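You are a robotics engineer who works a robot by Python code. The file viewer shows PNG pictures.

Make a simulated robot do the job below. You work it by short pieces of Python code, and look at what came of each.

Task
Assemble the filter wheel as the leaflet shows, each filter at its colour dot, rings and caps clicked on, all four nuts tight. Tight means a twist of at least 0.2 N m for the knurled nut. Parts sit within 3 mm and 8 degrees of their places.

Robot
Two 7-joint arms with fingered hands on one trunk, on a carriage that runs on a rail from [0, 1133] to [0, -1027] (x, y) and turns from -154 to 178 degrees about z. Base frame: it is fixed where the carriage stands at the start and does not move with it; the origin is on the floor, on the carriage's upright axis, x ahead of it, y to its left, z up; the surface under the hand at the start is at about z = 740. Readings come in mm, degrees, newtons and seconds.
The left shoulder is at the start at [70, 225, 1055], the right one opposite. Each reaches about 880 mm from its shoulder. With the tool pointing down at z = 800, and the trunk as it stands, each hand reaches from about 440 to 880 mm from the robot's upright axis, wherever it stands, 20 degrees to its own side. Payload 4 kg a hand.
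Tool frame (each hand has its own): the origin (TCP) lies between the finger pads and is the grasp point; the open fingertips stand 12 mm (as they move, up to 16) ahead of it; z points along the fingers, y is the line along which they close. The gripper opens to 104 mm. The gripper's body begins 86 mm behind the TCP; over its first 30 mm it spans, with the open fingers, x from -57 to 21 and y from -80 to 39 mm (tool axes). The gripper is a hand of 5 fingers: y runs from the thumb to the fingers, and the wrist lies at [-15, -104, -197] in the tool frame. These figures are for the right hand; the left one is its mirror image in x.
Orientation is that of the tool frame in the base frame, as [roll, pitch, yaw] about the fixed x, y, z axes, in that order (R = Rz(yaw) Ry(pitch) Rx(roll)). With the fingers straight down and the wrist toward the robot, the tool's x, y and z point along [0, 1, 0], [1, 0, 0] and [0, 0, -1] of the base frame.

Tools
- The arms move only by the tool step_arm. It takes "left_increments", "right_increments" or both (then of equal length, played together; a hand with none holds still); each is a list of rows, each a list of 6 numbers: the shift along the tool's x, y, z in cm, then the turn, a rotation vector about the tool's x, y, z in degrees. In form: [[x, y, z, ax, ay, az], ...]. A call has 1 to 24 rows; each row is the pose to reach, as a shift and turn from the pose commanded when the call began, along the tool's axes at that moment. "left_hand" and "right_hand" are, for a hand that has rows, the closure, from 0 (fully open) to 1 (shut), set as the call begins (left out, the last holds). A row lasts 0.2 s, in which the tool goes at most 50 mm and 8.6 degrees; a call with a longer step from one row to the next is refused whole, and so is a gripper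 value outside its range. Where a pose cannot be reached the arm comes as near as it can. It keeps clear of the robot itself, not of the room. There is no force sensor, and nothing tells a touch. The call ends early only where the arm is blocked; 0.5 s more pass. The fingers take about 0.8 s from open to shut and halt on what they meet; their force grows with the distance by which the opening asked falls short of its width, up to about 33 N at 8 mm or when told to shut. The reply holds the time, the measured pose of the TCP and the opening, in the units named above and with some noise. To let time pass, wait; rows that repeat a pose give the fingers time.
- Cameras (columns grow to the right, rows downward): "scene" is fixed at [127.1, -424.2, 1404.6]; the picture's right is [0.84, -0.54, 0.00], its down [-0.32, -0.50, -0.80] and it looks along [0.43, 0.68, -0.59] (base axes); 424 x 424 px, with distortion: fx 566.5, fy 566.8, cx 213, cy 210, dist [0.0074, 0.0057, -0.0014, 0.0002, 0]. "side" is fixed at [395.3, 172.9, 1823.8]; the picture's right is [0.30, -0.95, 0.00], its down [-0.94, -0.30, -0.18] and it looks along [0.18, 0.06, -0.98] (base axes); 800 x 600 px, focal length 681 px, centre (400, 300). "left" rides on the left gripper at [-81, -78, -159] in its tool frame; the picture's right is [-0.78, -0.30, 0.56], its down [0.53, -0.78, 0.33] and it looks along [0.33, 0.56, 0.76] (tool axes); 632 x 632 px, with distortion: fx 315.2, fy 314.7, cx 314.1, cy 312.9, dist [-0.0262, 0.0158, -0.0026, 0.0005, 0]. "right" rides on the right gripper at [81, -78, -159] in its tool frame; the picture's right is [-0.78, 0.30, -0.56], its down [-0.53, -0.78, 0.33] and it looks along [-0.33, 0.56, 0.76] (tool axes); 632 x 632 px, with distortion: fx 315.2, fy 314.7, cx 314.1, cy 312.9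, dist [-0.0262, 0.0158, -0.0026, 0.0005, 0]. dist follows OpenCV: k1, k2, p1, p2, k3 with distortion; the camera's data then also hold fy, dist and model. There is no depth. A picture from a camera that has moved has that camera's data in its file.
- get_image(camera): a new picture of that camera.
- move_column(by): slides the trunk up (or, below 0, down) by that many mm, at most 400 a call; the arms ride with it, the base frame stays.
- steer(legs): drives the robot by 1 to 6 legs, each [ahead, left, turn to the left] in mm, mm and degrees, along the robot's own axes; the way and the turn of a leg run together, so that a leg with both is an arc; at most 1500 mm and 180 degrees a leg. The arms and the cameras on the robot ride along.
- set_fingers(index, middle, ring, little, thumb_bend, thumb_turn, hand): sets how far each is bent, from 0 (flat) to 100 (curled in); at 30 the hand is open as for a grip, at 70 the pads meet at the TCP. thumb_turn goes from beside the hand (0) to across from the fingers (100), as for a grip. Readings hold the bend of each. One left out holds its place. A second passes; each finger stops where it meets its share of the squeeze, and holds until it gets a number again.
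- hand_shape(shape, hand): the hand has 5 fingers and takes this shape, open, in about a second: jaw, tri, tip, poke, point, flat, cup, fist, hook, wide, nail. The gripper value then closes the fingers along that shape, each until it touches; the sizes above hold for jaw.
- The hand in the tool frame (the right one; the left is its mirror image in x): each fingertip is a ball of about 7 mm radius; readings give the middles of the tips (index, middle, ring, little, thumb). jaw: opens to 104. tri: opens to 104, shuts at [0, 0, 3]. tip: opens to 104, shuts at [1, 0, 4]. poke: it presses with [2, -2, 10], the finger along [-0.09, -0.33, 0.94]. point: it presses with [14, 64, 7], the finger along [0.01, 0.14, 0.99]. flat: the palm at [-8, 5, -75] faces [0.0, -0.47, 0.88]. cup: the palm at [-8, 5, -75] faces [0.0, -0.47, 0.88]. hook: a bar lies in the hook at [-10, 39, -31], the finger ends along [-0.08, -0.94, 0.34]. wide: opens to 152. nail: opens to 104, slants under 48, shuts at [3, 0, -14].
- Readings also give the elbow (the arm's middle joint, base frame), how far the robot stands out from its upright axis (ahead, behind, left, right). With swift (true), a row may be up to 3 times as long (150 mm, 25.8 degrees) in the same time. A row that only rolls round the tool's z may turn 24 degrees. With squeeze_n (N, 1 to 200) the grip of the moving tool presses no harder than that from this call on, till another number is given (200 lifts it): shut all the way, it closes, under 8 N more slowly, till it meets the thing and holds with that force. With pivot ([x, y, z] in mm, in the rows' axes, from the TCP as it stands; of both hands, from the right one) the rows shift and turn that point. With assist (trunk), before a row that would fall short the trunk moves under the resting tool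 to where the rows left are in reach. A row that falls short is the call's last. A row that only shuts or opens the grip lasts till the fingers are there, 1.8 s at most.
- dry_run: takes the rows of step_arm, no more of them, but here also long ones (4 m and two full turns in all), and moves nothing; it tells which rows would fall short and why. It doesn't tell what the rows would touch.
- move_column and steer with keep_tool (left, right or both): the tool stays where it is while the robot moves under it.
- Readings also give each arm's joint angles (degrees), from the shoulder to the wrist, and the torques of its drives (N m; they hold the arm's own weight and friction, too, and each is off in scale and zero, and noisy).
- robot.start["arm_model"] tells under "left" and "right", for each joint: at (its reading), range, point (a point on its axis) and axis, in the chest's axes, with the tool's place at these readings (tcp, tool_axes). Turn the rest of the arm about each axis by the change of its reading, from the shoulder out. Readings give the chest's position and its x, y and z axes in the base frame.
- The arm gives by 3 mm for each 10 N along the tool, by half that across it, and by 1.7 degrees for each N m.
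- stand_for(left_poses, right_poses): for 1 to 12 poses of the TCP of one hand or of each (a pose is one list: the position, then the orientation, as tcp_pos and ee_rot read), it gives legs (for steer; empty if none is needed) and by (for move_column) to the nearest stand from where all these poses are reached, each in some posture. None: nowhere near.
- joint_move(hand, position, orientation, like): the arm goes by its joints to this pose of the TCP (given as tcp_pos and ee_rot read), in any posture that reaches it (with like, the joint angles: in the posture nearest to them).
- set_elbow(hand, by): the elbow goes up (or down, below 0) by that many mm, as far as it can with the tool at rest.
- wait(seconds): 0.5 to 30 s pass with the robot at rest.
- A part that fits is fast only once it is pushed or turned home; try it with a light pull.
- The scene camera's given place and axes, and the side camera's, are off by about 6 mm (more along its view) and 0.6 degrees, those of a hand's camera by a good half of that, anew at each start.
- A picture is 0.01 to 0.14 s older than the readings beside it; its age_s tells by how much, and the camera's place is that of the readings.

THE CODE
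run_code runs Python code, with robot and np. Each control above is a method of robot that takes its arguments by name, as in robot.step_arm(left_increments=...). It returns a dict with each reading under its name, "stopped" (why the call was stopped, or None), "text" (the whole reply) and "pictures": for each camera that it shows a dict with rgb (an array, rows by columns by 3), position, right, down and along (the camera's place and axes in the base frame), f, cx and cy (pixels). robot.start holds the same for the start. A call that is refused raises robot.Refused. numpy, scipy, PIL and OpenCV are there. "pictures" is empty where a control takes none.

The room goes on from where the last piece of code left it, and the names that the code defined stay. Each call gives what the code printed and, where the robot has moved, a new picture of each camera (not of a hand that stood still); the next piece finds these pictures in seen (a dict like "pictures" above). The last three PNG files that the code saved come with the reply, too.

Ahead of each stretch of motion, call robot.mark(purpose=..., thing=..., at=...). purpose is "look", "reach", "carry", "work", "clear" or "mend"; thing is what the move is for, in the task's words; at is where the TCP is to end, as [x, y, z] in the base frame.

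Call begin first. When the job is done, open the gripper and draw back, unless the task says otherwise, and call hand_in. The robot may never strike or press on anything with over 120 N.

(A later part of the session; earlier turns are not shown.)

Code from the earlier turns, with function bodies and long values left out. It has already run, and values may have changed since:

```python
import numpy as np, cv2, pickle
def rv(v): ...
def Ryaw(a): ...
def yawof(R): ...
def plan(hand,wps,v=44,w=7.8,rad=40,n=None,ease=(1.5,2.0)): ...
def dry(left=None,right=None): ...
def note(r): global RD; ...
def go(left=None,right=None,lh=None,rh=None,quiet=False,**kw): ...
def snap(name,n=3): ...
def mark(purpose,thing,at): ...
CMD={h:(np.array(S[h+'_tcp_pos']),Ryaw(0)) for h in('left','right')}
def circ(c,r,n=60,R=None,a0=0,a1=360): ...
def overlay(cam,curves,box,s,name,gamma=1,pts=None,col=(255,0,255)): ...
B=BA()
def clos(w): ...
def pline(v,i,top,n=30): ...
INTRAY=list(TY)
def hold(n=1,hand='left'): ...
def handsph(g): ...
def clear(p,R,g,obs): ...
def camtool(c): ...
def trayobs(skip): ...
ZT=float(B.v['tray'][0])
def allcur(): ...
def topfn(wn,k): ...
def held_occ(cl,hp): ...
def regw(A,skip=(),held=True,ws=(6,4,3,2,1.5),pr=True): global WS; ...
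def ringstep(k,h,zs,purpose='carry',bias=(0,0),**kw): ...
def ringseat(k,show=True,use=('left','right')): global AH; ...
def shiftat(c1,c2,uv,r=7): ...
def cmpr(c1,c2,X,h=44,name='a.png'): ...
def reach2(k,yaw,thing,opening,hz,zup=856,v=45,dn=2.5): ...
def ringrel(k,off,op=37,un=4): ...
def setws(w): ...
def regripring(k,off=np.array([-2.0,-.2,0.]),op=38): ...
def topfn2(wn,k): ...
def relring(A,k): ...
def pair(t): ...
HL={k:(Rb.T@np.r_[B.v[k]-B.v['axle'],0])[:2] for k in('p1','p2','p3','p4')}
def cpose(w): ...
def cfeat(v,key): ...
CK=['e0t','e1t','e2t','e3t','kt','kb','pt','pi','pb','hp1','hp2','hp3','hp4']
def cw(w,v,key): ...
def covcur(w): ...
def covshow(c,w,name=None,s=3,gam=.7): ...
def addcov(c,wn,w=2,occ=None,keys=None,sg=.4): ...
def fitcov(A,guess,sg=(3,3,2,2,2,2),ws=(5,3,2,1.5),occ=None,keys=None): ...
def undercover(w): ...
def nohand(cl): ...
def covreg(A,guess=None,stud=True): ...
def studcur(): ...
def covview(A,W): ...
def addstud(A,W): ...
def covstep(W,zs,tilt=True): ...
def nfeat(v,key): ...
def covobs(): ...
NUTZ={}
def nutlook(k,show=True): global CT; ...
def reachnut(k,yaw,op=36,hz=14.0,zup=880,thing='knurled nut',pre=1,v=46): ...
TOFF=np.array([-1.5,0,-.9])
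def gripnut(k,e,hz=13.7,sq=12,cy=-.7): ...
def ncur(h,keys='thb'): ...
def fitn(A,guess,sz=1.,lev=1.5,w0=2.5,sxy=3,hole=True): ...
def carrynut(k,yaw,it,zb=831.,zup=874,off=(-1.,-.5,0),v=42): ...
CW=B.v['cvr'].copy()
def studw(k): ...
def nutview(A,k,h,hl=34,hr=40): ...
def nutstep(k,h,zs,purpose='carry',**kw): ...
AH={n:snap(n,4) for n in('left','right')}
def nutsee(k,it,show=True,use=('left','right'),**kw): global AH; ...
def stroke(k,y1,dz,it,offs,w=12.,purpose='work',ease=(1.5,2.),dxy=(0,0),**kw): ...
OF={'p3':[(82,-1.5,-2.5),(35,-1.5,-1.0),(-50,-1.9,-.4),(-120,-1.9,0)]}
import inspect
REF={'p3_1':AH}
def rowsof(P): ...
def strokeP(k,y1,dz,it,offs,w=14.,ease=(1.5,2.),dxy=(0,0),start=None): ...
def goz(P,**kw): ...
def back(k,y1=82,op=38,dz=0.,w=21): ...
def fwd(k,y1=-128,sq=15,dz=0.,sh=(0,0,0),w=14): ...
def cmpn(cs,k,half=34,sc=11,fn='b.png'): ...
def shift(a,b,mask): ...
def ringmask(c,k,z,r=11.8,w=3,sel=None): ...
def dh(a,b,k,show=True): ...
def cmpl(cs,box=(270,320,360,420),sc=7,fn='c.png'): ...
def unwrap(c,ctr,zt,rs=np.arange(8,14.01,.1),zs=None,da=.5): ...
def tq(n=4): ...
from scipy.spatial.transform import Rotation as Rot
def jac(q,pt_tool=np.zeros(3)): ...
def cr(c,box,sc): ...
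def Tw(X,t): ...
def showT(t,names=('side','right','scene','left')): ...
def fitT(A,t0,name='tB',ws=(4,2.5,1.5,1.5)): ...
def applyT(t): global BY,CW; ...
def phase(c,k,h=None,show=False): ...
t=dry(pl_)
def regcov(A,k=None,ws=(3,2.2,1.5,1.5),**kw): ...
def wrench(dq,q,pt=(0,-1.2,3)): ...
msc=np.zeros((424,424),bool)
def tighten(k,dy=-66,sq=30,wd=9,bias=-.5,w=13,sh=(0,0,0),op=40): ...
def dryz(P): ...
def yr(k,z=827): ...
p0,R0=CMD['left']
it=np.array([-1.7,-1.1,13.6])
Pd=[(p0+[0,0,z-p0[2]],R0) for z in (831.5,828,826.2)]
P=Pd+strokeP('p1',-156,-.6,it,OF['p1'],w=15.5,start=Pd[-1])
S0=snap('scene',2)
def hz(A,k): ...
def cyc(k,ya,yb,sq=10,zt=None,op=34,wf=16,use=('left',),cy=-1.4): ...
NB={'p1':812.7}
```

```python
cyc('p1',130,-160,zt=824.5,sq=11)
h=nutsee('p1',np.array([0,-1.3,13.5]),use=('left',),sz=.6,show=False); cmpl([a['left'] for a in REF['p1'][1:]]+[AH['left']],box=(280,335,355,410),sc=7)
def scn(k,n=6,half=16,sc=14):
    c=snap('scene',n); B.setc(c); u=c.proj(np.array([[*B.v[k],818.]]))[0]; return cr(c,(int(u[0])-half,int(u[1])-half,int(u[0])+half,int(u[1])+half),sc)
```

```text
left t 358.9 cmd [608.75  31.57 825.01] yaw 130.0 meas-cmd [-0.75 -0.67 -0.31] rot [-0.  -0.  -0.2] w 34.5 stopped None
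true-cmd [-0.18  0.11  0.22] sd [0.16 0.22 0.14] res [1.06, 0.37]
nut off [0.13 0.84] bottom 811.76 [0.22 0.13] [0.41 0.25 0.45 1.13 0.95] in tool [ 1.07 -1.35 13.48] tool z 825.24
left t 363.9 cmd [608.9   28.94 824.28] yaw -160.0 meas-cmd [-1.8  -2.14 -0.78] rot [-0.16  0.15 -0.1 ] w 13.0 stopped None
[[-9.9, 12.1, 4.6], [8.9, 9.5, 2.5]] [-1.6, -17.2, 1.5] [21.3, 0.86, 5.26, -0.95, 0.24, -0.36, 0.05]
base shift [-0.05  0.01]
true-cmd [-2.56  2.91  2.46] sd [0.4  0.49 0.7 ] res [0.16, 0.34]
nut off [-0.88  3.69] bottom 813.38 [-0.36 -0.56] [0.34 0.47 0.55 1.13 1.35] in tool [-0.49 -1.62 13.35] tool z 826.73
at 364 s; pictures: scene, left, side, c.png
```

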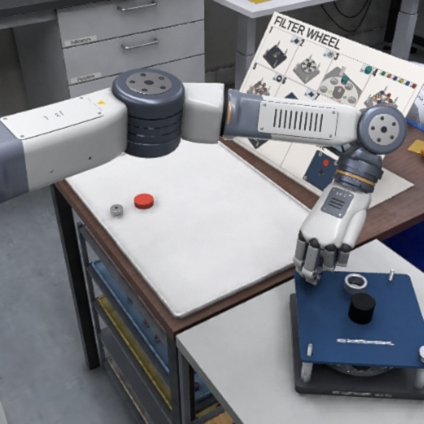

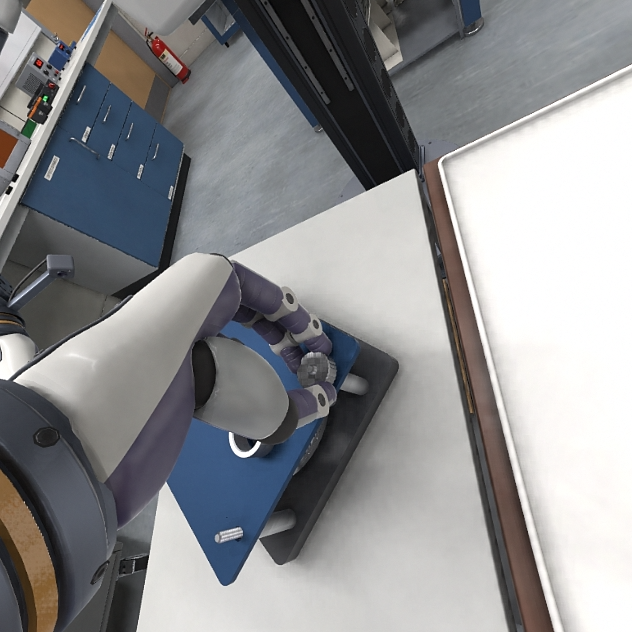

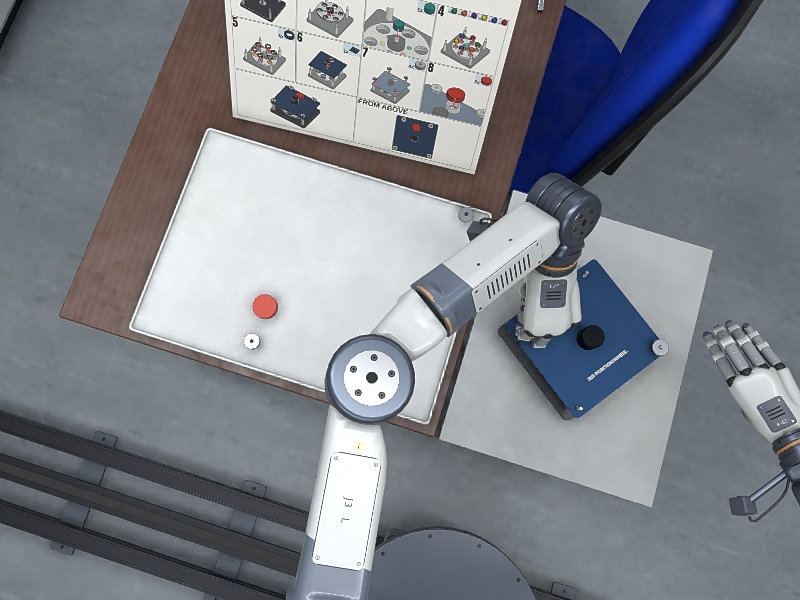

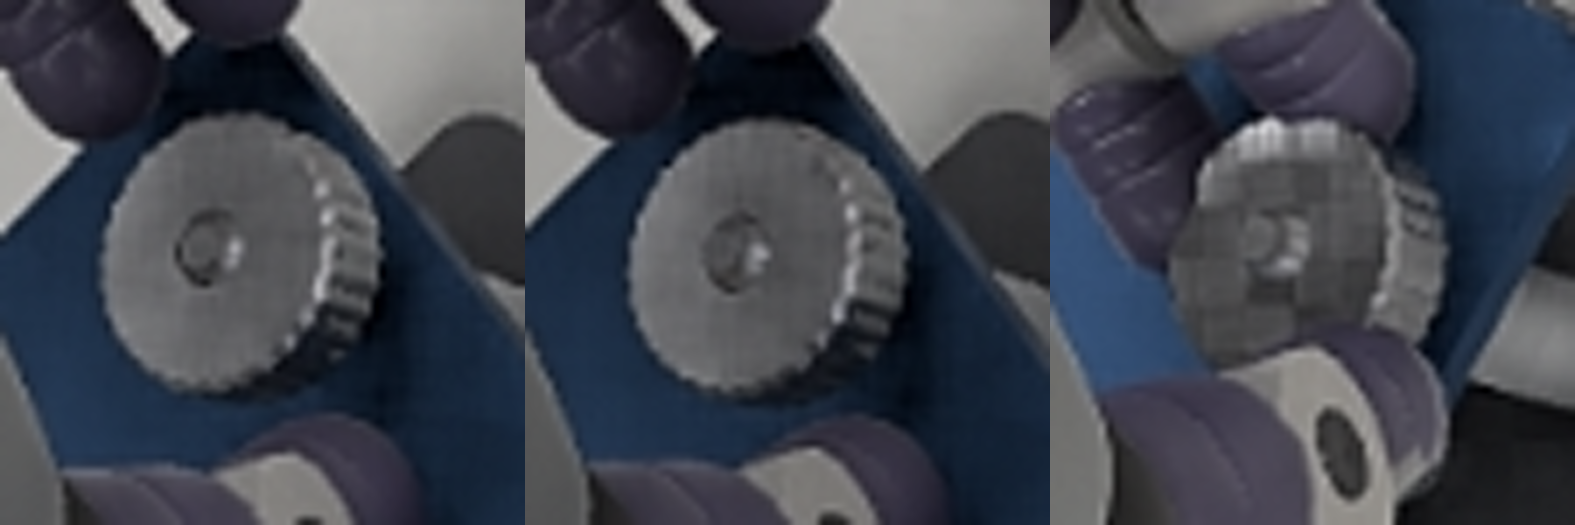

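```python
NUTZ['p1']=824.3
for y in range(-120,121,15): print(y,clear(np.r_[B.v['nC'],ZT+14],Ryaw(y),34/2+8,trayobs('nC')),clear(np.r_[B.v['nC'],ZT+14],Ryaw(y),31/2+8,trayobs('nC')))
c=snap('side',6); B.setc(c); u=c.proj(np.array([[*B.v['nC'],752.]]))[0]
overlay(c,[circ(np.r_[B.v['nC'],758.4],11.8,24),np.c_[np.full(20,772.),np.linspace(119,200,20),np.full(20,751.)],np.c_[np.linspace(700,772,20),np.full(20,119.),np.full(20,751.)]],(int(u[0])-40,int(u[1])-30,int(u[0])+40,int(u[1])+40),10,'a.png',1.)
```

```text
-120 (np.float64(-3.4), 'rim') (np.float64(-3.4), 'rim')
-105 (np.float64(-0.1), 'rim') (np.float64(0.1), 'rim')
-90 (np.float64(-1.5), 'rim') (np.float64(-1.4), 'rim')
-75 (np.float64(-3.5), 'rim') (np.float64(-3.5), 'rim')
-60 (np.float64(-2.4), 'rim') (np.float64(-2.8), 'rim')
-45 (np.float64(-2.3), 'rim') (np.float64(-1.6), 'rim')
-30 (np.float64(-3.5), 'rim') (np.float64(-3.5), 'rim')
-15 (np.float64(-1.8), 'rim') (np.float64(-2.8), 'rim')
0 (np.float64(0.7), 'rim') (np.float64(-0.6), 'rim')
15 (np.float64(-1.8), 'rim') (np.float64(-2.8), 'rim')
30 (np.float64(-3.5), 'rim') (np.float64(-3.5), 'rim')
45 (np.float64(-2.3), 'rim') (np.float64(-1.6), 'rim')
60 (np.float64(-2.4), 'rim') (np.float64(-2.8), 'rim')
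75 (np.float64(-3.5), 'rim') (np.float64(-3.5), 'rim')
90 (np.float64(-1.5), 'rim') (np.float64(-1.4), 'rim')
105 (np.float64(-0.1), 'rim') (np.float64(0.1), 'rim')
120 (np.float64(-3.4), 'rim') (np.float64(-3.4), 'rim')
at 364 s; pictures: a.png
```

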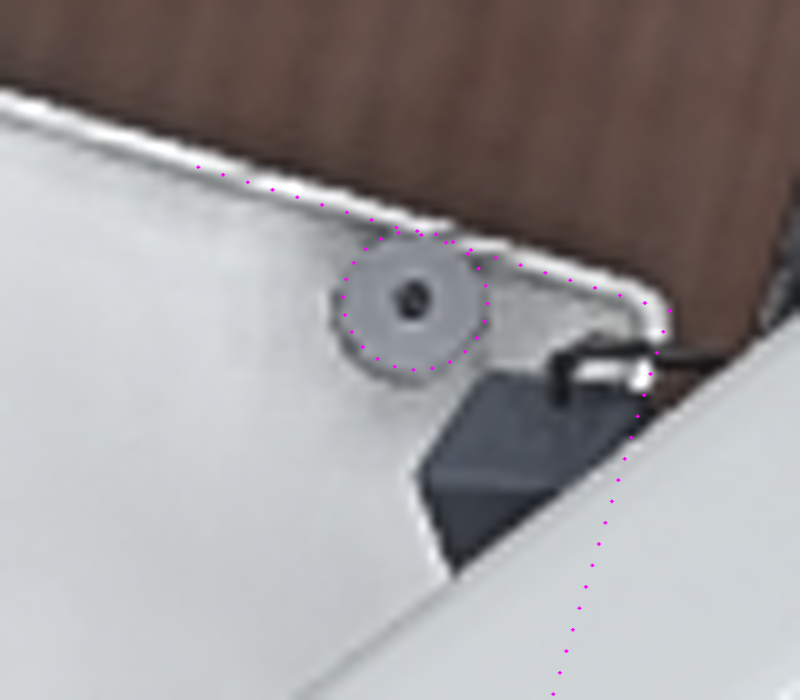

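```python
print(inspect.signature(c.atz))
for px in [(475,172),(232,118),(355,145)]: print(px,c.atz(np.array(px,float),742.))
cs_=snap('scene',3); B.setc(cs_)
print('scene bottom right',cs_.atz(np.array((354,216.)),742.))
print(handsph(20)[:12].round(1))
for y in (-98,-101,-104,-107,-110):
    for dx in (0,-1.5,-2.5):
        print(y,dx,[clear(np.r_[B.v['nC']+[dx,0],ZT+14.3],Ryaw(y),g,trayobs('nC'))[0] for g in (25,21,17)])
```

```text
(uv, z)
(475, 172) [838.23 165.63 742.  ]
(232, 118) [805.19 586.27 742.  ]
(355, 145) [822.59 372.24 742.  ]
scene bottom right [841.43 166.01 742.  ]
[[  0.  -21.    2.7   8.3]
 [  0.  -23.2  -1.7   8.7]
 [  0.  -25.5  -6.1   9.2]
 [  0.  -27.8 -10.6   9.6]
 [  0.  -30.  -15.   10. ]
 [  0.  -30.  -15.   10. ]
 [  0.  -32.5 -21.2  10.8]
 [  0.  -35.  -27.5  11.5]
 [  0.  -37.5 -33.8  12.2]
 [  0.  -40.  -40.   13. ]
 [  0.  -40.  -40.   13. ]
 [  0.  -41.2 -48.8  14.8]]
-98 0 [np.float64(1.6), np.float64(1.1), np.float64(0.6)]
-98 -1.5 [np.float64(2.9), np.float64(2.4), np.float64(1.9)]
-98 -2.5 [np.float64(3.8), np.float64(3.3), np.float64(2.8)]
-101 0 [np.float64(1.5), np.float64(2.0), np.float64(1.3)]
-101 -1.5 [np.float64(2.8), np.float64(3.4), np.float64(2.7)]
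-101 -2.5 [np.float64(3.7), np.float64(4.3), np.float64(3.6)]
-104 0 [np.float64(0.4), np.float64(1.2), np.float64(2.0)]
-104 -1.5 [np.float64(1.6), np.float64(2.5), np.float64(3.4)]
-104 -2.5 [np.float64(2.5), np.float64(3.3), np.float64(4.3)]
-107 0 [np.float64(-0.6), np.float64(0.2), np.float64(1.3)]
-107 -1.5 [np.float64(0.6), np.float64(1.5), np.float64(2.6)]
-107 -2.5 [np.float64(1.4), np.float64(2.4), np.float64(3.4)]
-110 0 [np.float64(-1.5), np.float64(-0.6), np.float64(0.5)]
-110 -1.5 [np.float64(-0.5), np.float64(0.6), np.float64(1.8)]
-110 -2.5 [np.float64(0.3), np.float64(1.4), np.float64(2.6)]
at 364 s; pictures: none, as the robot has not moved
```

```python
p0,R0=CMD['left']; y0=yawof(R0); y1=-101; tg=np.r_[B.v['nC']+[-1.8,0],ZT+14.3]-TOFF+Ryaw(y1)@[0,.6,0]
mid=np.r_[(p0[:2]+tg[:2])/2,856]
w=[(np.r_[p0[:2],858],Ryaw(y0+8)),(np.r_[tg[:2],830],Ryaw(y1)),(tg,Ryaw(y1))]
pl_=hold(1)+plan('left',w,v=36,rad=[16,36],ease=(2,3.5))
print(len(pl_),min(clear(p+(b[0]-p)*s,R_,25,covobs()) for (p,R_),b in zip(pl_[2:],pl_[3:]) for s in(0,.33,.66)))
for q,R_ in pl_: print(q.round(1),round(yawof(R_)))
t=dry(pl_); assert 'short' not in t,t
mark('reach','knurled nut',tg); go(pl_,lh=clos(34))
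e=nutlook('nC')
```

```text
13 (np.float64(15.8), 'p1s')
[608.9  28.9 824.3] -160
[608.9  28.9 832.3] -158
[611.3  31.  852.6] -152
[630.2  47.4 854. ] -145
[652.5  66.9 849.8] -137
[674.8  86.3 845.6] -129
[697.1 105.8 841.4] -122
[719.4 125.2 837.2] -114
[741.8 144.7 831.3] -107
[757.3 158.2 805. ] -101
[758.  158.8 779.9] -101
[758.  158.8 764.8] -101
[758.  158.8 759.7] -101
Traceback (most recent call last):
  File "code237", line 7, in <module>
    t=dry(pl_); assert 'short' not in t,t
                       ^^^^^^^^^^^^^^^^
AssertionError: left hand would fall short: row 7, 8, 9, 10, 11, 12, 13 (row 7: the arm is stretched; short by 6.0 mm and 1.0 degrees; no clear posture reaches the last pose from here; it does with the tool turned by [17.0, -25.0, 0.0] degrees about the base axes; with assist the robot looks for a place from which the rows are in reach)
left fingertips at the last pose, as now bent (base frame): [[745.0, 149.0, 756.0], [764.0, 146.0, 757.0], [783.0, 158.0, 826.0], [794.0, 157.0, 831.0], [759.0, 175.0, 758.0]]
at 364 s; pictures: scene, side
```

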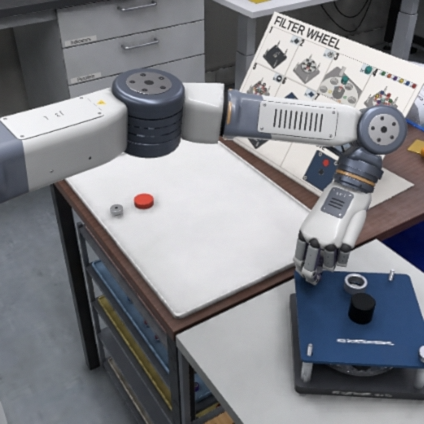

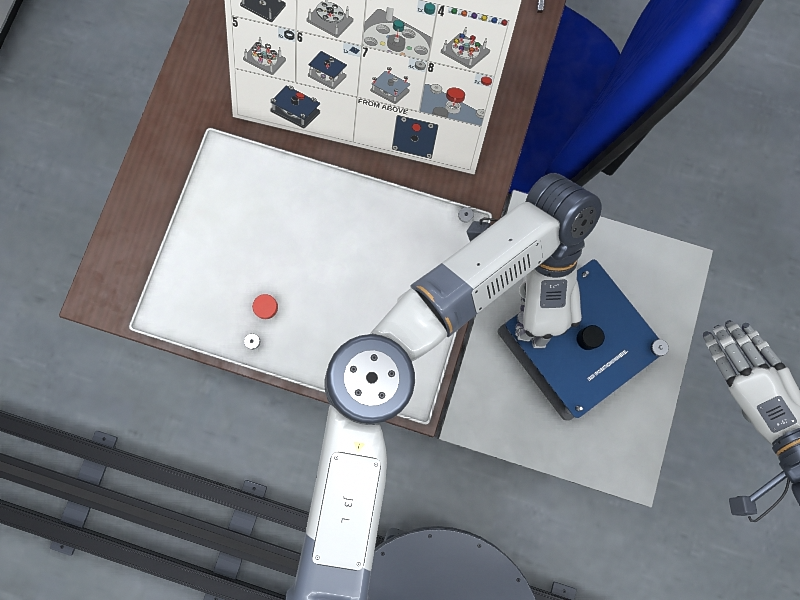

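```python
for y in (84,88,90,92,94,96,100):
    tg=np.r_[B.v['nC']+[-3,0],ZT+14.5]-TOFF+Ryaw(y)@[0,.6,0]
    P=[(np.r_[609,29,860],Ryaw(-100)),(np.r_[650,80,860],Ryaw(0)),(np.r_[tg[:2],830],Ryaw(y)),(tg,Ryaw(y))]
    t=dryz(P); print(y,[clear(np.r_[B.v['nC']+[-3,0],ZT+14.5],Ryaw(y),g,trayobs('nC'))[0] for g in (25,21,17)],t[:140].replace('\n',' '))
def Rt_(y,g): return Ryaw(y)@rv([0,g,0])
print(Rt_(0,45)@[15,-104,-197],Rt_(0,45)@[-81,-78,-159])
for k in ['p1','p2','p3','p4']:
    ok=[]
    for y in range(-135,46,15):
        P=[(np.r_[B.v[k],870],Ryaw(-80)),(np.r_[B.v[k],860],Rt_(y,45)),(np.r_[B.v[k],823],Rt_(y,45))]
        if 'short' not in dry(P): ok.append(y)
    print(k,ok)
```

```text
84 [np.float64(-0.6), np.float64(-0.4), np.float64(0.0)] every row is in reach left fingertips at the last pose, as now bent (base frame): [[767.0, 169.0, 756.0], [748.0, 170.0, 757.0], [729.0, 157
88 [np.float64(0.6), np.float64(0.7), np.float64(0.9)] every row is in reach left fingertips at the last pose, as now bent (base frame): [[766.0, 170.0, 756.0], [747.0, 169.0, 757.0], [730.0, 155
90 [np.float64(1.3), np.float64(1.4), np.float64(1.3)] every row is in reach left fingertips at the last pose, as now bent (base frame): [[766.0, 170.0, 756.0], [747.0, 169.0, 757.0], [730.0, 154
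92 [np.float64(2.0), np.float64(2.0), np.float64(1.8)] every row is in reach left fingertips at the last pose, as now bent (base frame): [[765.0, 170.0, 756.0], [746.0, 169.0, 757.0], [730.0, 153
94 [np.float64(2.8), np.float64(2.6), np.float64(2.3)] left hand would fall short: row 4 (row 4: the arm is stretched; short by 12.0 mm and 0.0 degrees; the last pose is in reach with the trunk m
96 [np.float64(3.6), np.float64(3.2), np.float64(2.8)] left hand would fall short: row 4 (row 4: the arm is stretched; short by 37.0 mm and 0.0 degrees; the last pose is in reach with the trunk m
100 [np.float64(4.6), np.float64(4.5), np.float64(3.9)] left hand would fall short: row 3, 4 (row 3: joint 4 at its end (1 is at the shoulder); short by 4.0 mm and 2.0 degrees; no clear posture re
[-104.   -128.69  149.91] [ -78.   -169.71   55.15]
p1 [-135, -120, -105, -90, -75, -60, -45, -30, -15, 0, 15]
p2 [-135, -120, -105, -90, -75, -60, -45, -30, -15, 0, 15]
p3 [-135, -120, -105, -90, -75, -60, -45, -30, -15, 0]
p4 [-135, -120, -105, -90, -75, -60, -45, -30, -15, 0, 15]
at 364 s; pictures: scene, side
```

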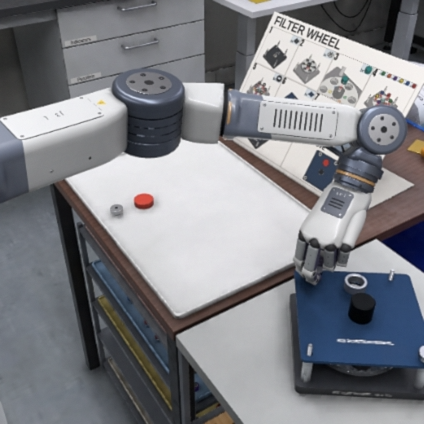

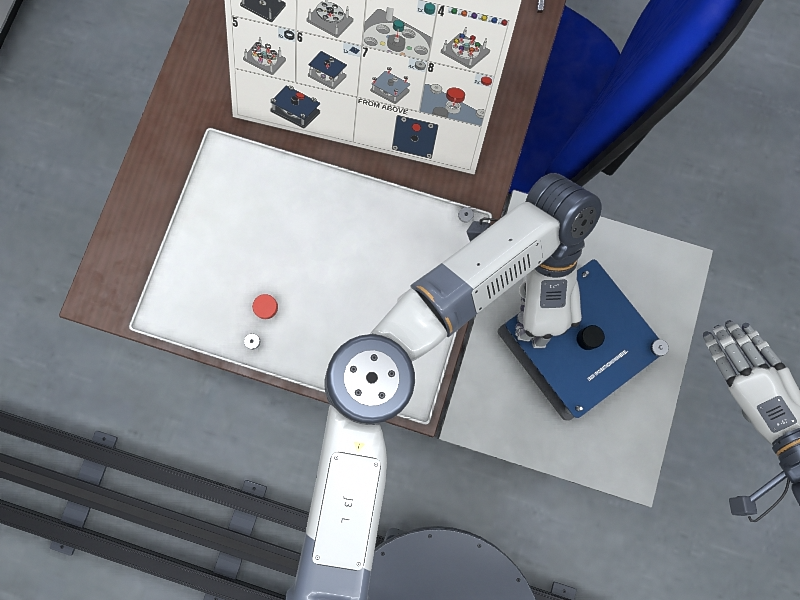

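```python
def pose6(p,R): return [float(x) for x in p]+[float(x) for x in Rot.from_matrix(R).as_euler('xyz',degrees=True)]
tg=np.r_[B.v['nC']+[-1.8,0],ZT+14.3]-TOFF+Ryaw(-101)@[0,.6,0]
L_=[pose6(tg,Ryaw(-101)),pose6(tg+[0,0,70],Ryaw(-101))]
r=robot.stand_for(left_poses=L_); print(r['text'][:400])
L2=L_+[pose6(np.r_[B.v['p2'],826],Ryaw(y)) for y in (120,-150)]+[pose6(np.r_[B.v['p4'],826],Ryaw(y)) for y in (115,-160)]+[pose6(np.r_[B.v['nB'],759],Ryaw(-50))]
r=robot.stand_for(left_poses=L2,right_poses=[pose6(*CMD['right'])]); print(r['text'][:400])
def reachd(cy,hd,p,R,z0=1057):
    sh=np.r_[rv([0,0,hd])[:2,:2]@[70,225]+[0,cy],z0]; return round(float(np.linalg.norm(p+R@[15,-104,-197]-sh)))
print('limit ~',reachd(-56,-8,np.r_[697.1,105.8,841.4],Ryaw(-122))-6, reachd(-56,-8,np.r_[B.v['p2'],827],Ryaw(90)),reachd(-56,-8,np.r_[B.v['p2'],827],Ryaw(-115)))
for cy,hd in ((-56,-8),(-56,-18),(-56,-22),(-56,-26),(-56,-30)):
    print(cy,hd,'nC',reachd(cy,hd,tg,Ryaw(-101)),'p2',[reachd(cy,hd,np.r_[B.v['p2'],827],Ryaw(y)) for y in (90,105,120,135,-120,-135,-150,-165)],'nB',reachd(cy,hd,np.r_[B.v['nB'],759],Ryaw(-50)),'p4',[reachd(cy,hd,np.r_[B.v['p4'],827],Ryaw(y)) for y in (-40,0,120)])
```

```text
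legs: [[-34.6, 249.0, 0.0], [0.0, 0.0, -60.0]]
by: 0.0
legs: [[-4.1, 28.3, 0.0], [0.0, 0.0, -30.0]]
by: 0.0
limit ~ 659 660 668
-56 -8 nC 706 p2 [660, 684, 705, 722, 677, 699, 717, 730] nB 475 p4 [372, 376, 557]
-56 -18 nC 675 p2 [619, 643, 664, 681, 638, 660, 678, 690] nB 470 p4 [331, 335, 516]
-56 -22 nC 664 p2 [602, 627, 648, 665, 624, 646, 663, 675] nB 471 p4 [315, 319, 500]
-56 -26 nC 655 p2 [587, 611, 633, 650, 610, 632, 649, 661] nB 473 p4 [299, 302, 484]
-56 -30 nC 646 p2 [571, 596, 618, 635, 598, 619, 636, 647] nB 477 p4 [284, 286, 467]
at 364 s; pictures: scene, side
```

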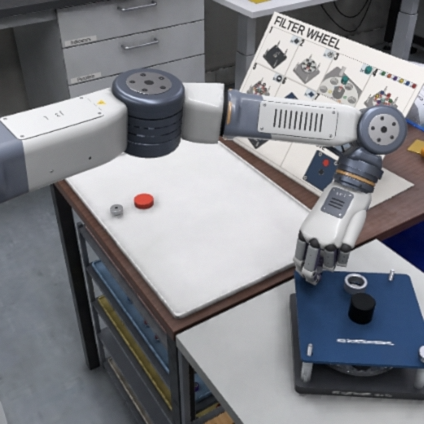

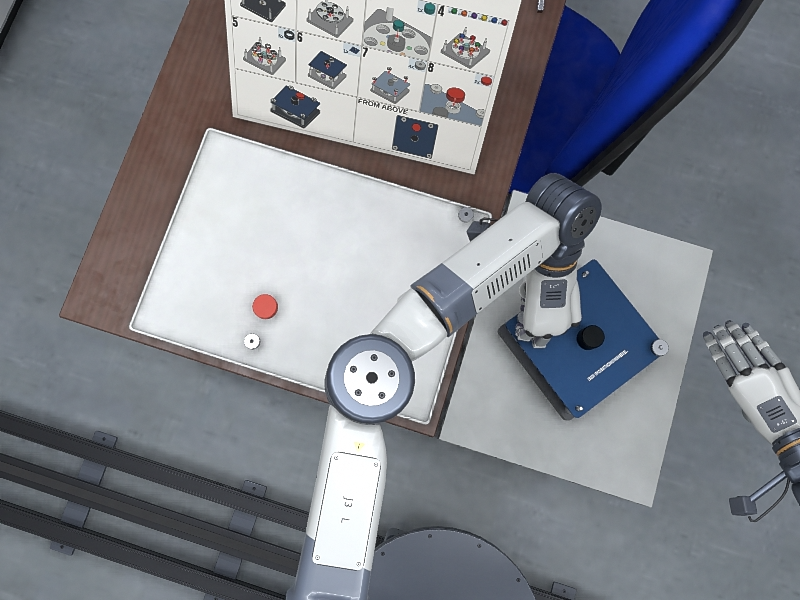

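```python
p0,R0=CMD['left']; y1=90.5; tg=np.r_[B.v['nC']+[-2.3,0],ZT+15]-TOFF+Ryaw(y1)@[0,.6,0]; hv=tg+[0,0,8]
w=[(np.r_[p0[:2],860],Ryaw(-130)),(np.array([655,70,858.]),Ryaw(-60)),(np.r_[tg[:2],835],Ryaw(66)),(np.r_[tg[:2],785],Ryaw(y1-1)),(hv,Ryaw(y1))]
pl_=hold(1)+plan('left',w,v=30,w=12.5,rad=[14,30,30,8],ease=(1.5,2.5))
print(len(pl_),min(clear(p+(b[0]-p)*s,R_,25,covobs()) for (p,R_),b in zip(pl_[2:],pl_[3:]) for s in(0,.33,.66)))
for q,R_ in pl_: print(q.round(1),round(yawof(R_)))
print(dryz(pl_+[(tg,Ryaw(y1))])[:300] if len(pl_)<24 else dryz(pl_)[:300])
```

```text
28 (np.float64(13.2), 'p1n')
[608.9  28.9 824.3] -160
[608.9  28.9 829.2] -156
[608.9  28.9 843.9] -144
[610.7  30.6 855.2] -131
[616.4  35.7 859.4] -119
[624.4  42.8 859.3] -106
[632.6  50.  859. ] -94
[644.8  60.9 858.1] -82
[663.7  77.6 855.7] -88
[672.   84.9 854.1] -100
[678.   90.2 852.8] -112
[683.4  94.9 851.6] -125
[688.8  99.7 850.4] -137
[694.2 104.4 849.2] -149
[699.7 109.2 848. ] -162
[705.1 113.9 846.8] -174
[710.5 118.7 845.6] 173
[715.9 123.4 844.3] 161
[721.3 128.2 843.1] 149
[726.8 132.9 841.9] 136
[732.2 137.7 840.7] 124
[737.6 142.5 839.4] 112
[743.2 147.4 837.3] 99
[749.2 152.6 833.2] 87
[756.7 159.2 819.3] 76
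[757.6 160.  792.1] 86
[757.6 160.  774.4] 90
[757.6 160.  768.4] 90
Traceback (most recent call last):
  File "code240", line 6, in <module>
    print(dryz(pl_+[(tg,Ryaw(y1))])[:300] if len(pl_)<24 else dryz(pl_)[:300])
                                                              ~~~~^^^^^
  File "code224", line 1, in dryz
    def dryz(P): return robot.dry_run(left_increments=rowsof(P))['text']
                        ~~~~~~~~~~~~~^^^^^^^^^^^^^^^^^^^^^^^^^^^
Refused: the rows must be a list of 1 to 24 entries
at 364 s; pictures: none, as the robot has not moved
```

```python
from scipy.interpolate import PchipInterpolator
def spl(keys):
    """keys: (row, x, y, z, yaw); row 0 is the present command"""
    K=np.array(keys,float); f=PchipInterpolator(np.r_[K[0,0]-1,K[:,0],K[-1,0]+1],np.vstack([K[0,1:],K[:,1:],K[-1,1:]])); return [(q[:3],Ryaw(q[3])) for q in f(np.arange(1,int(K[-1,0])+1))]
pl_=spl([(0,*p0,-160),(1,*p0,-157),(4,p0[0]+1,p0[1]+1,853,-120),(8,648,62,860,-62),(15,748,152,828,40),(18,*tg[:2],790,78),(21,*hv,y1)])
print(len(pl_),min(clear(p+(b[0]-p)*s,R_,25,covobs()) for (p,R_),b in zip(pl_[2:],pl_[3:]) for s in(0,.33,.66)))
for q,R_ in pl_: print(q.round(1),round(yawof(R_)))
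t=dryz(pl_+[(tg,Ryaw(y1))]); print(t[:300]); assert 'short' not in t
mark('reach','knurled nut',tg); goz(pl_,lh=clos(34),swift=True)
e=nutlook('nC')
```

```text
21 (np.float64(13.1), 'p1n')
[608.9  28.9 824.3] -157
[609.   29.1 831. ] -148
[609.4  29.4 844.2] -135
[609.9  29.9 853. ] -120
[614.1  33.5 855.8] -106
[623.6  41.4 858. ] -92
[635.8  51.7 859.5] -77
[648.  62. 860.] -62
[661.2  73.6 859.1] -47
[677.3  88.  856.6] -32
[694.8 103.9 852.7] -17
[712.2 119.7 847.6] -3
[727.8 134.  841.7] 12
[740.3 145.2 835. ] 26
[748. 152. 828.] 40
[752.6 155.9 817. ] 54
[756.2 158.8 802.3] 68
[757.6 160.  790. ] 78
[757.6 160.  780.3] 84
[757.6 160.  772. ] 89
[757.6 160.  768.4] 90
every row is in reach
left fingertips at the last pose, as now bent (base frame): [[766.0, 170.0, 756.0], [747.0, 169.0, 757.0], [730.0, 154.0, 826.0], [719.0, 153.0, 831.0], [758.0, 142.0, 758.0]]
left t 368.6 cmd [757.63 160.02 768.43] yaw 90.5 meas-cmd [-1.33  0.28 -0.03] rot [ 0.  -0.4  0.2] w 35.2 stopped None
['redcap', 'nB', 'nC'] true-cmd [-0.93 -0.83 -1.3 ] meas-cmd [-1.33  0.28 -0.03] sd [0.18 0.24 0.43] part in tool [-1.52  0.16 22.61]
at 369 s; pictures: scene, left, side, a.png
```

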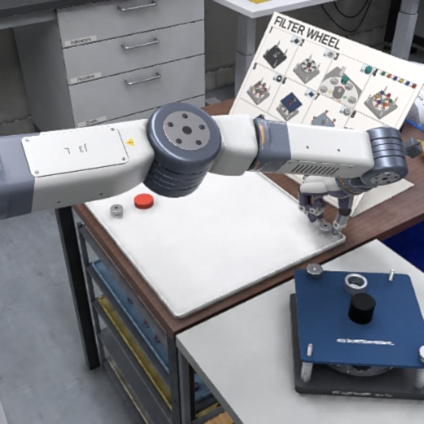

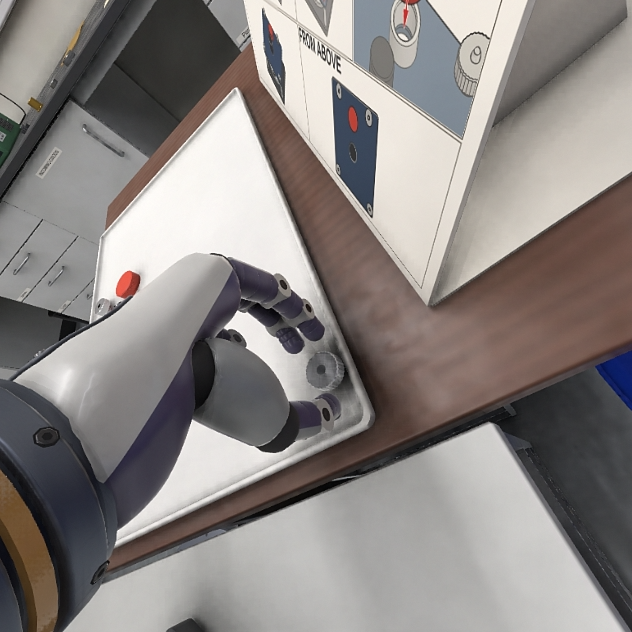

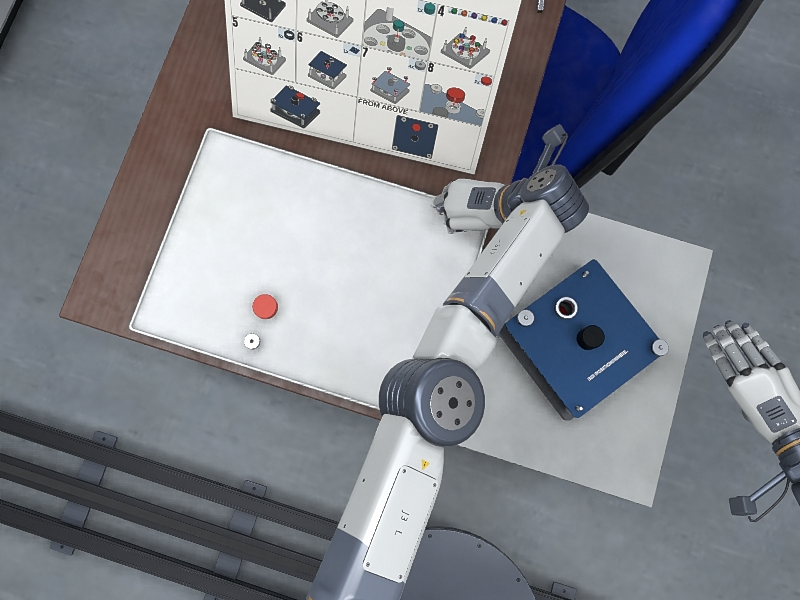

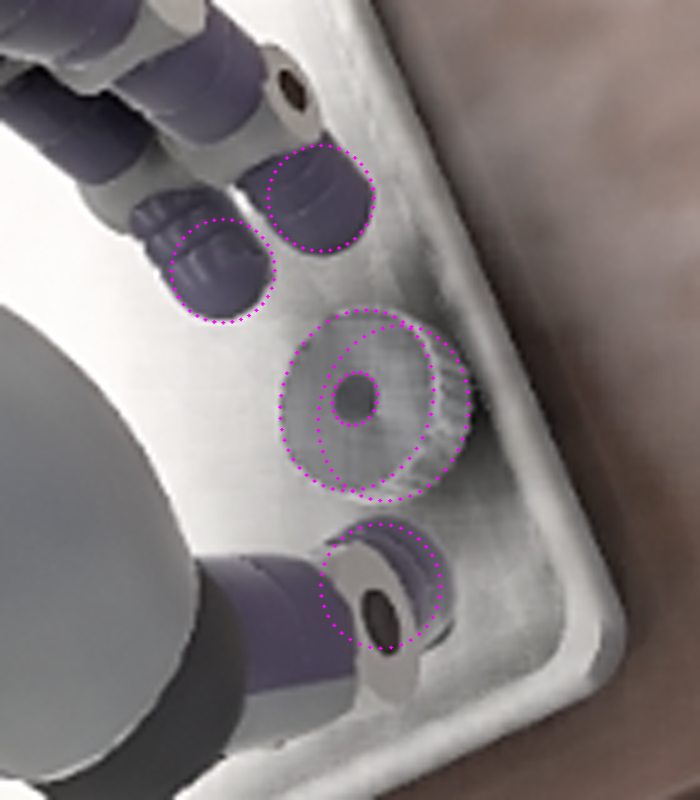

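```python
c=CT; B.setc(c); ys=np.linspace(125,230,40)
overlay(c,[np.c_[np.full(40,x),ys,np.full(40,z)] for x,z in((772,ZT),(772,751),(775,751))]+[circ(np.r_[B.v['nC'],ZT+5],11.8,40)],(280,280,390,440),7,'a.png',1.)
print(B.v['nC'],RD['left_fingertips'])
for u in [(341.5,340),(346,340),(349,340),(352,340)]: print(u,c.atz(np.array(u,float),751.),c.atz(np.array(u,float),ZT))
```

```text
[758.34 159.38] [[-9.2, 25.5, 4.2], [8.3, 24.5, 4.1], [24.9, -7.0, -55.9], [36.1, -8.3, -62.4], [0.8, -24.8, 3.3]]
(341.5, 340) [776.37 173.45 751.  ] [773.96 176.96 744.53]
(346, 340) [779.27 171.71 751.  ] [776.97 175.14 744.53]
(349, 340) [781.18 170.56 751.  ] [778.94 173.96 744.53]
(352, 340) [783.06 169.42 751.  ] [780.9  172.78 744.53]
at 369 s; pictures: a.png
```

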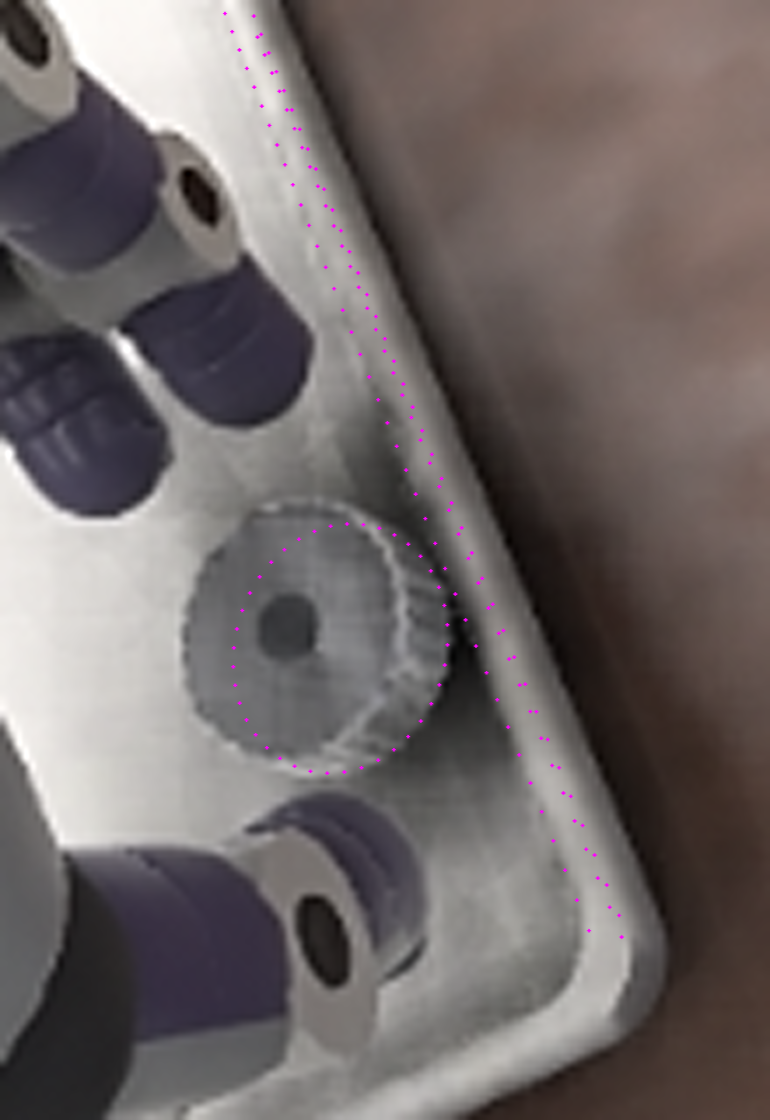

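```python
p0,R0=CMD['left']; d=R0@(e-np.array([-1.8,-.6,14.7]))
mark('reach','knurled nut',p0+d); go([(p0+d*[1,1,.6],R0),(p0+d,R0)])
go(hold(2),lh=1,squeeze_n=12); print(RD['left_fingertips'])
INTRAY.remove('nC'); c=snap('left',4); B.par('c%d'%c.id,B.v['c%d'%CT.id],[.1]*6); B.setc(c); p,R=camtool(c)
h,sd=fitn({'left':c},np.r_[p[:2]+(R@[-1.5,-1.3,0])[:2],ZT+.3,0,0],sz=.4); it=R.T@(h[:3]-p); print(h,sd,it)
overlay(c,ncur(h,'thb'),(250,290,390,450),5,'a.png',.8)
```

```text
left t 369.5 cmd [757.34 160.78 760.52] yaw 90.5 meas-cmd [-0.84 -0.18 -0.62] rot [ 0.  -0.3  0.1] w 35.2 stopped None
left t 370.8 cmd [757.34 160.78 760.52] yaw 90.5 meas-cmd [-0.94 -0.18 -0.52] rot [ 0.  -0.3  0.1] w 17.0 stopped None
[[-8.1, 14.7, 3.6], [9.2, 14.3, 4.0], [24.8, -7.2, -57.2], [36.2, -8.3, -64.5], [0.4, -18.5, 3.4]]
[755.94 158.96 744.88  -0.41   0.58] [0.31 0.34 0.38 1.18 1.01] [-0.58 -1.38 14.38]
at 371 s; pictures: scene, left, side, a.png
```

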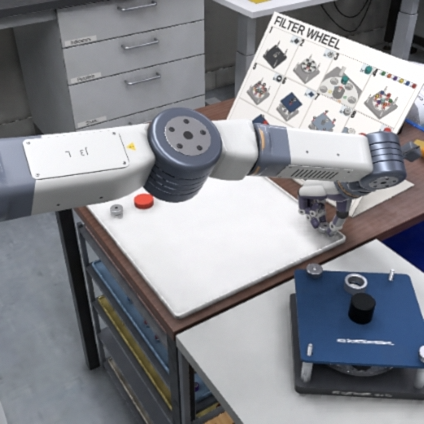

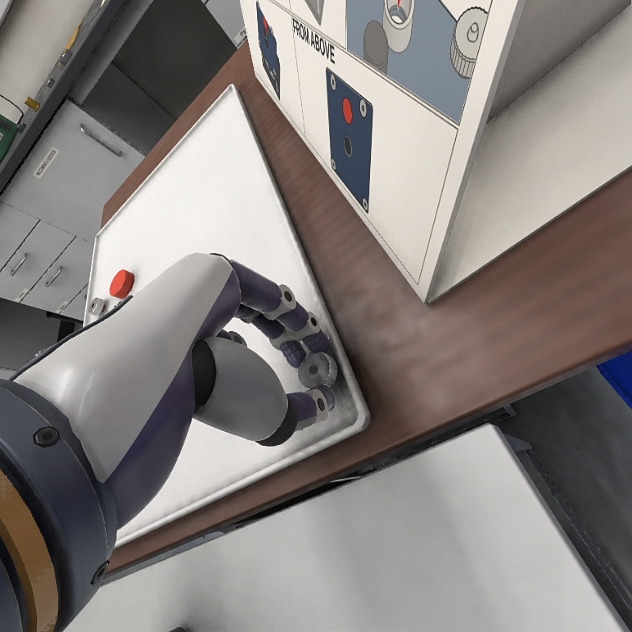

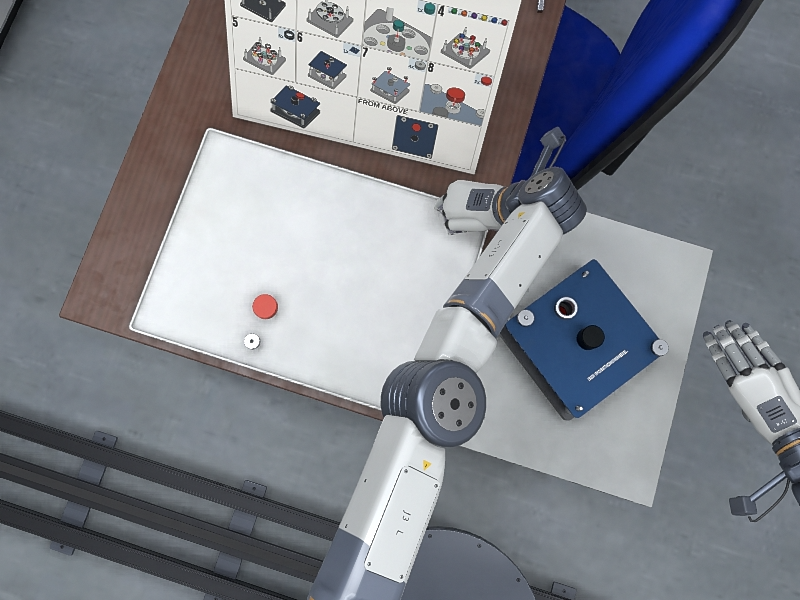

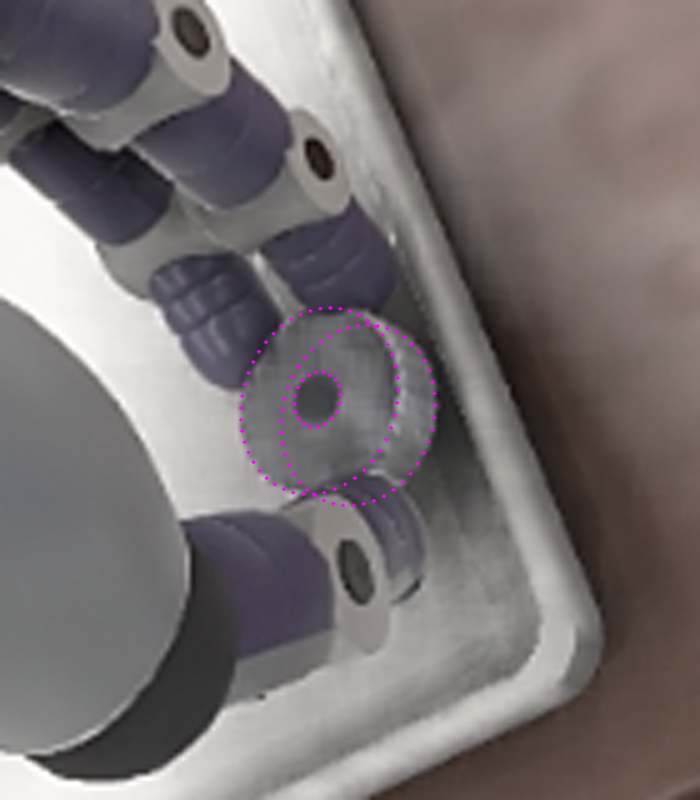

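```python
it=np.array([-.8,-1.4,14.3]); p0,R0=CMD['left']; y1=85; R1=Ryaw(y1)
tg=np.r_[B.v['p2'],829.5]-R1@it-np.array([-1.2,-.8,0])
pl_=plan('left',[(np.r_[p0[:2]+[-2,0],805],Ryaw(89)),(np.r_[tg[:2]+[2,10],868],R1),(tg,R1)],v=36,rad=[25,18],ease=(2,3))
for q,R_ in pl_: print(q.round(1),round(yawof(R_)))
cl=min(clear(p+(b[0]-p)*s,R_,17,[o for o in covobs() if o[0]!='p2s']+[('cov',x[:2],1,811) for k in ('e0t','e3t') for x in cw(CW,B.v,k)]) for (p,R_),b in zip(pl_,pl_[1:]) for s in(0,.33,.66)); print(cl)
t=dry(pl_); assert 'short' not in t and cl[0]>8,t
mark('carry','knurled nut',tg); go(pl_)
h=nutsee('p2',it,sz=.4)
c=AH['left']; overlay(c,[cw(CW,B.v,k) for k in CK]+[pline(B.v,i,1) for i in range(4)]+sum([studw(k) for k in HL],[]),(150,150,632,632),2,'b.png',.8)
```

```text
[757.  160.8 769.3] 90
[755.1 158.  795.2] 89
[747.4 131.5 814.8] 88
[738.6  99.3 825.6] 88
[729.9  67.  836.4] 87
[721.1  34.8 847.2] 86
[712.4   2.6 858. ] 86
[705.1 -24.7 862.6] 85
[702.7 -35.1 849.2] 85
[702.2 -37.3 843.8] 85
(np.float64(23.7), 'cov')
left t 373.5 cmd [702.24 -37.32 843.8 ] yaw 85.0 meas-cmd [-1.44 -2.48 -0.8 ] rot [-0.2   0.02 -0.  ] w 16.9 stopped None
true-cmd [-0.29 -2.14  0.83] sd [0.23 0.3  0.24] res [0.35, 0.28]
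nut off [ 1.13 -1.39] bottom 830.18 [0.6  0.88] [0.3  0.31 0.32 1.12 1.03] in tool [-0.98 -1.42 14.45] tool z 844.63
at 373 s; pictures: scene, left, side, a.png, b.png
```

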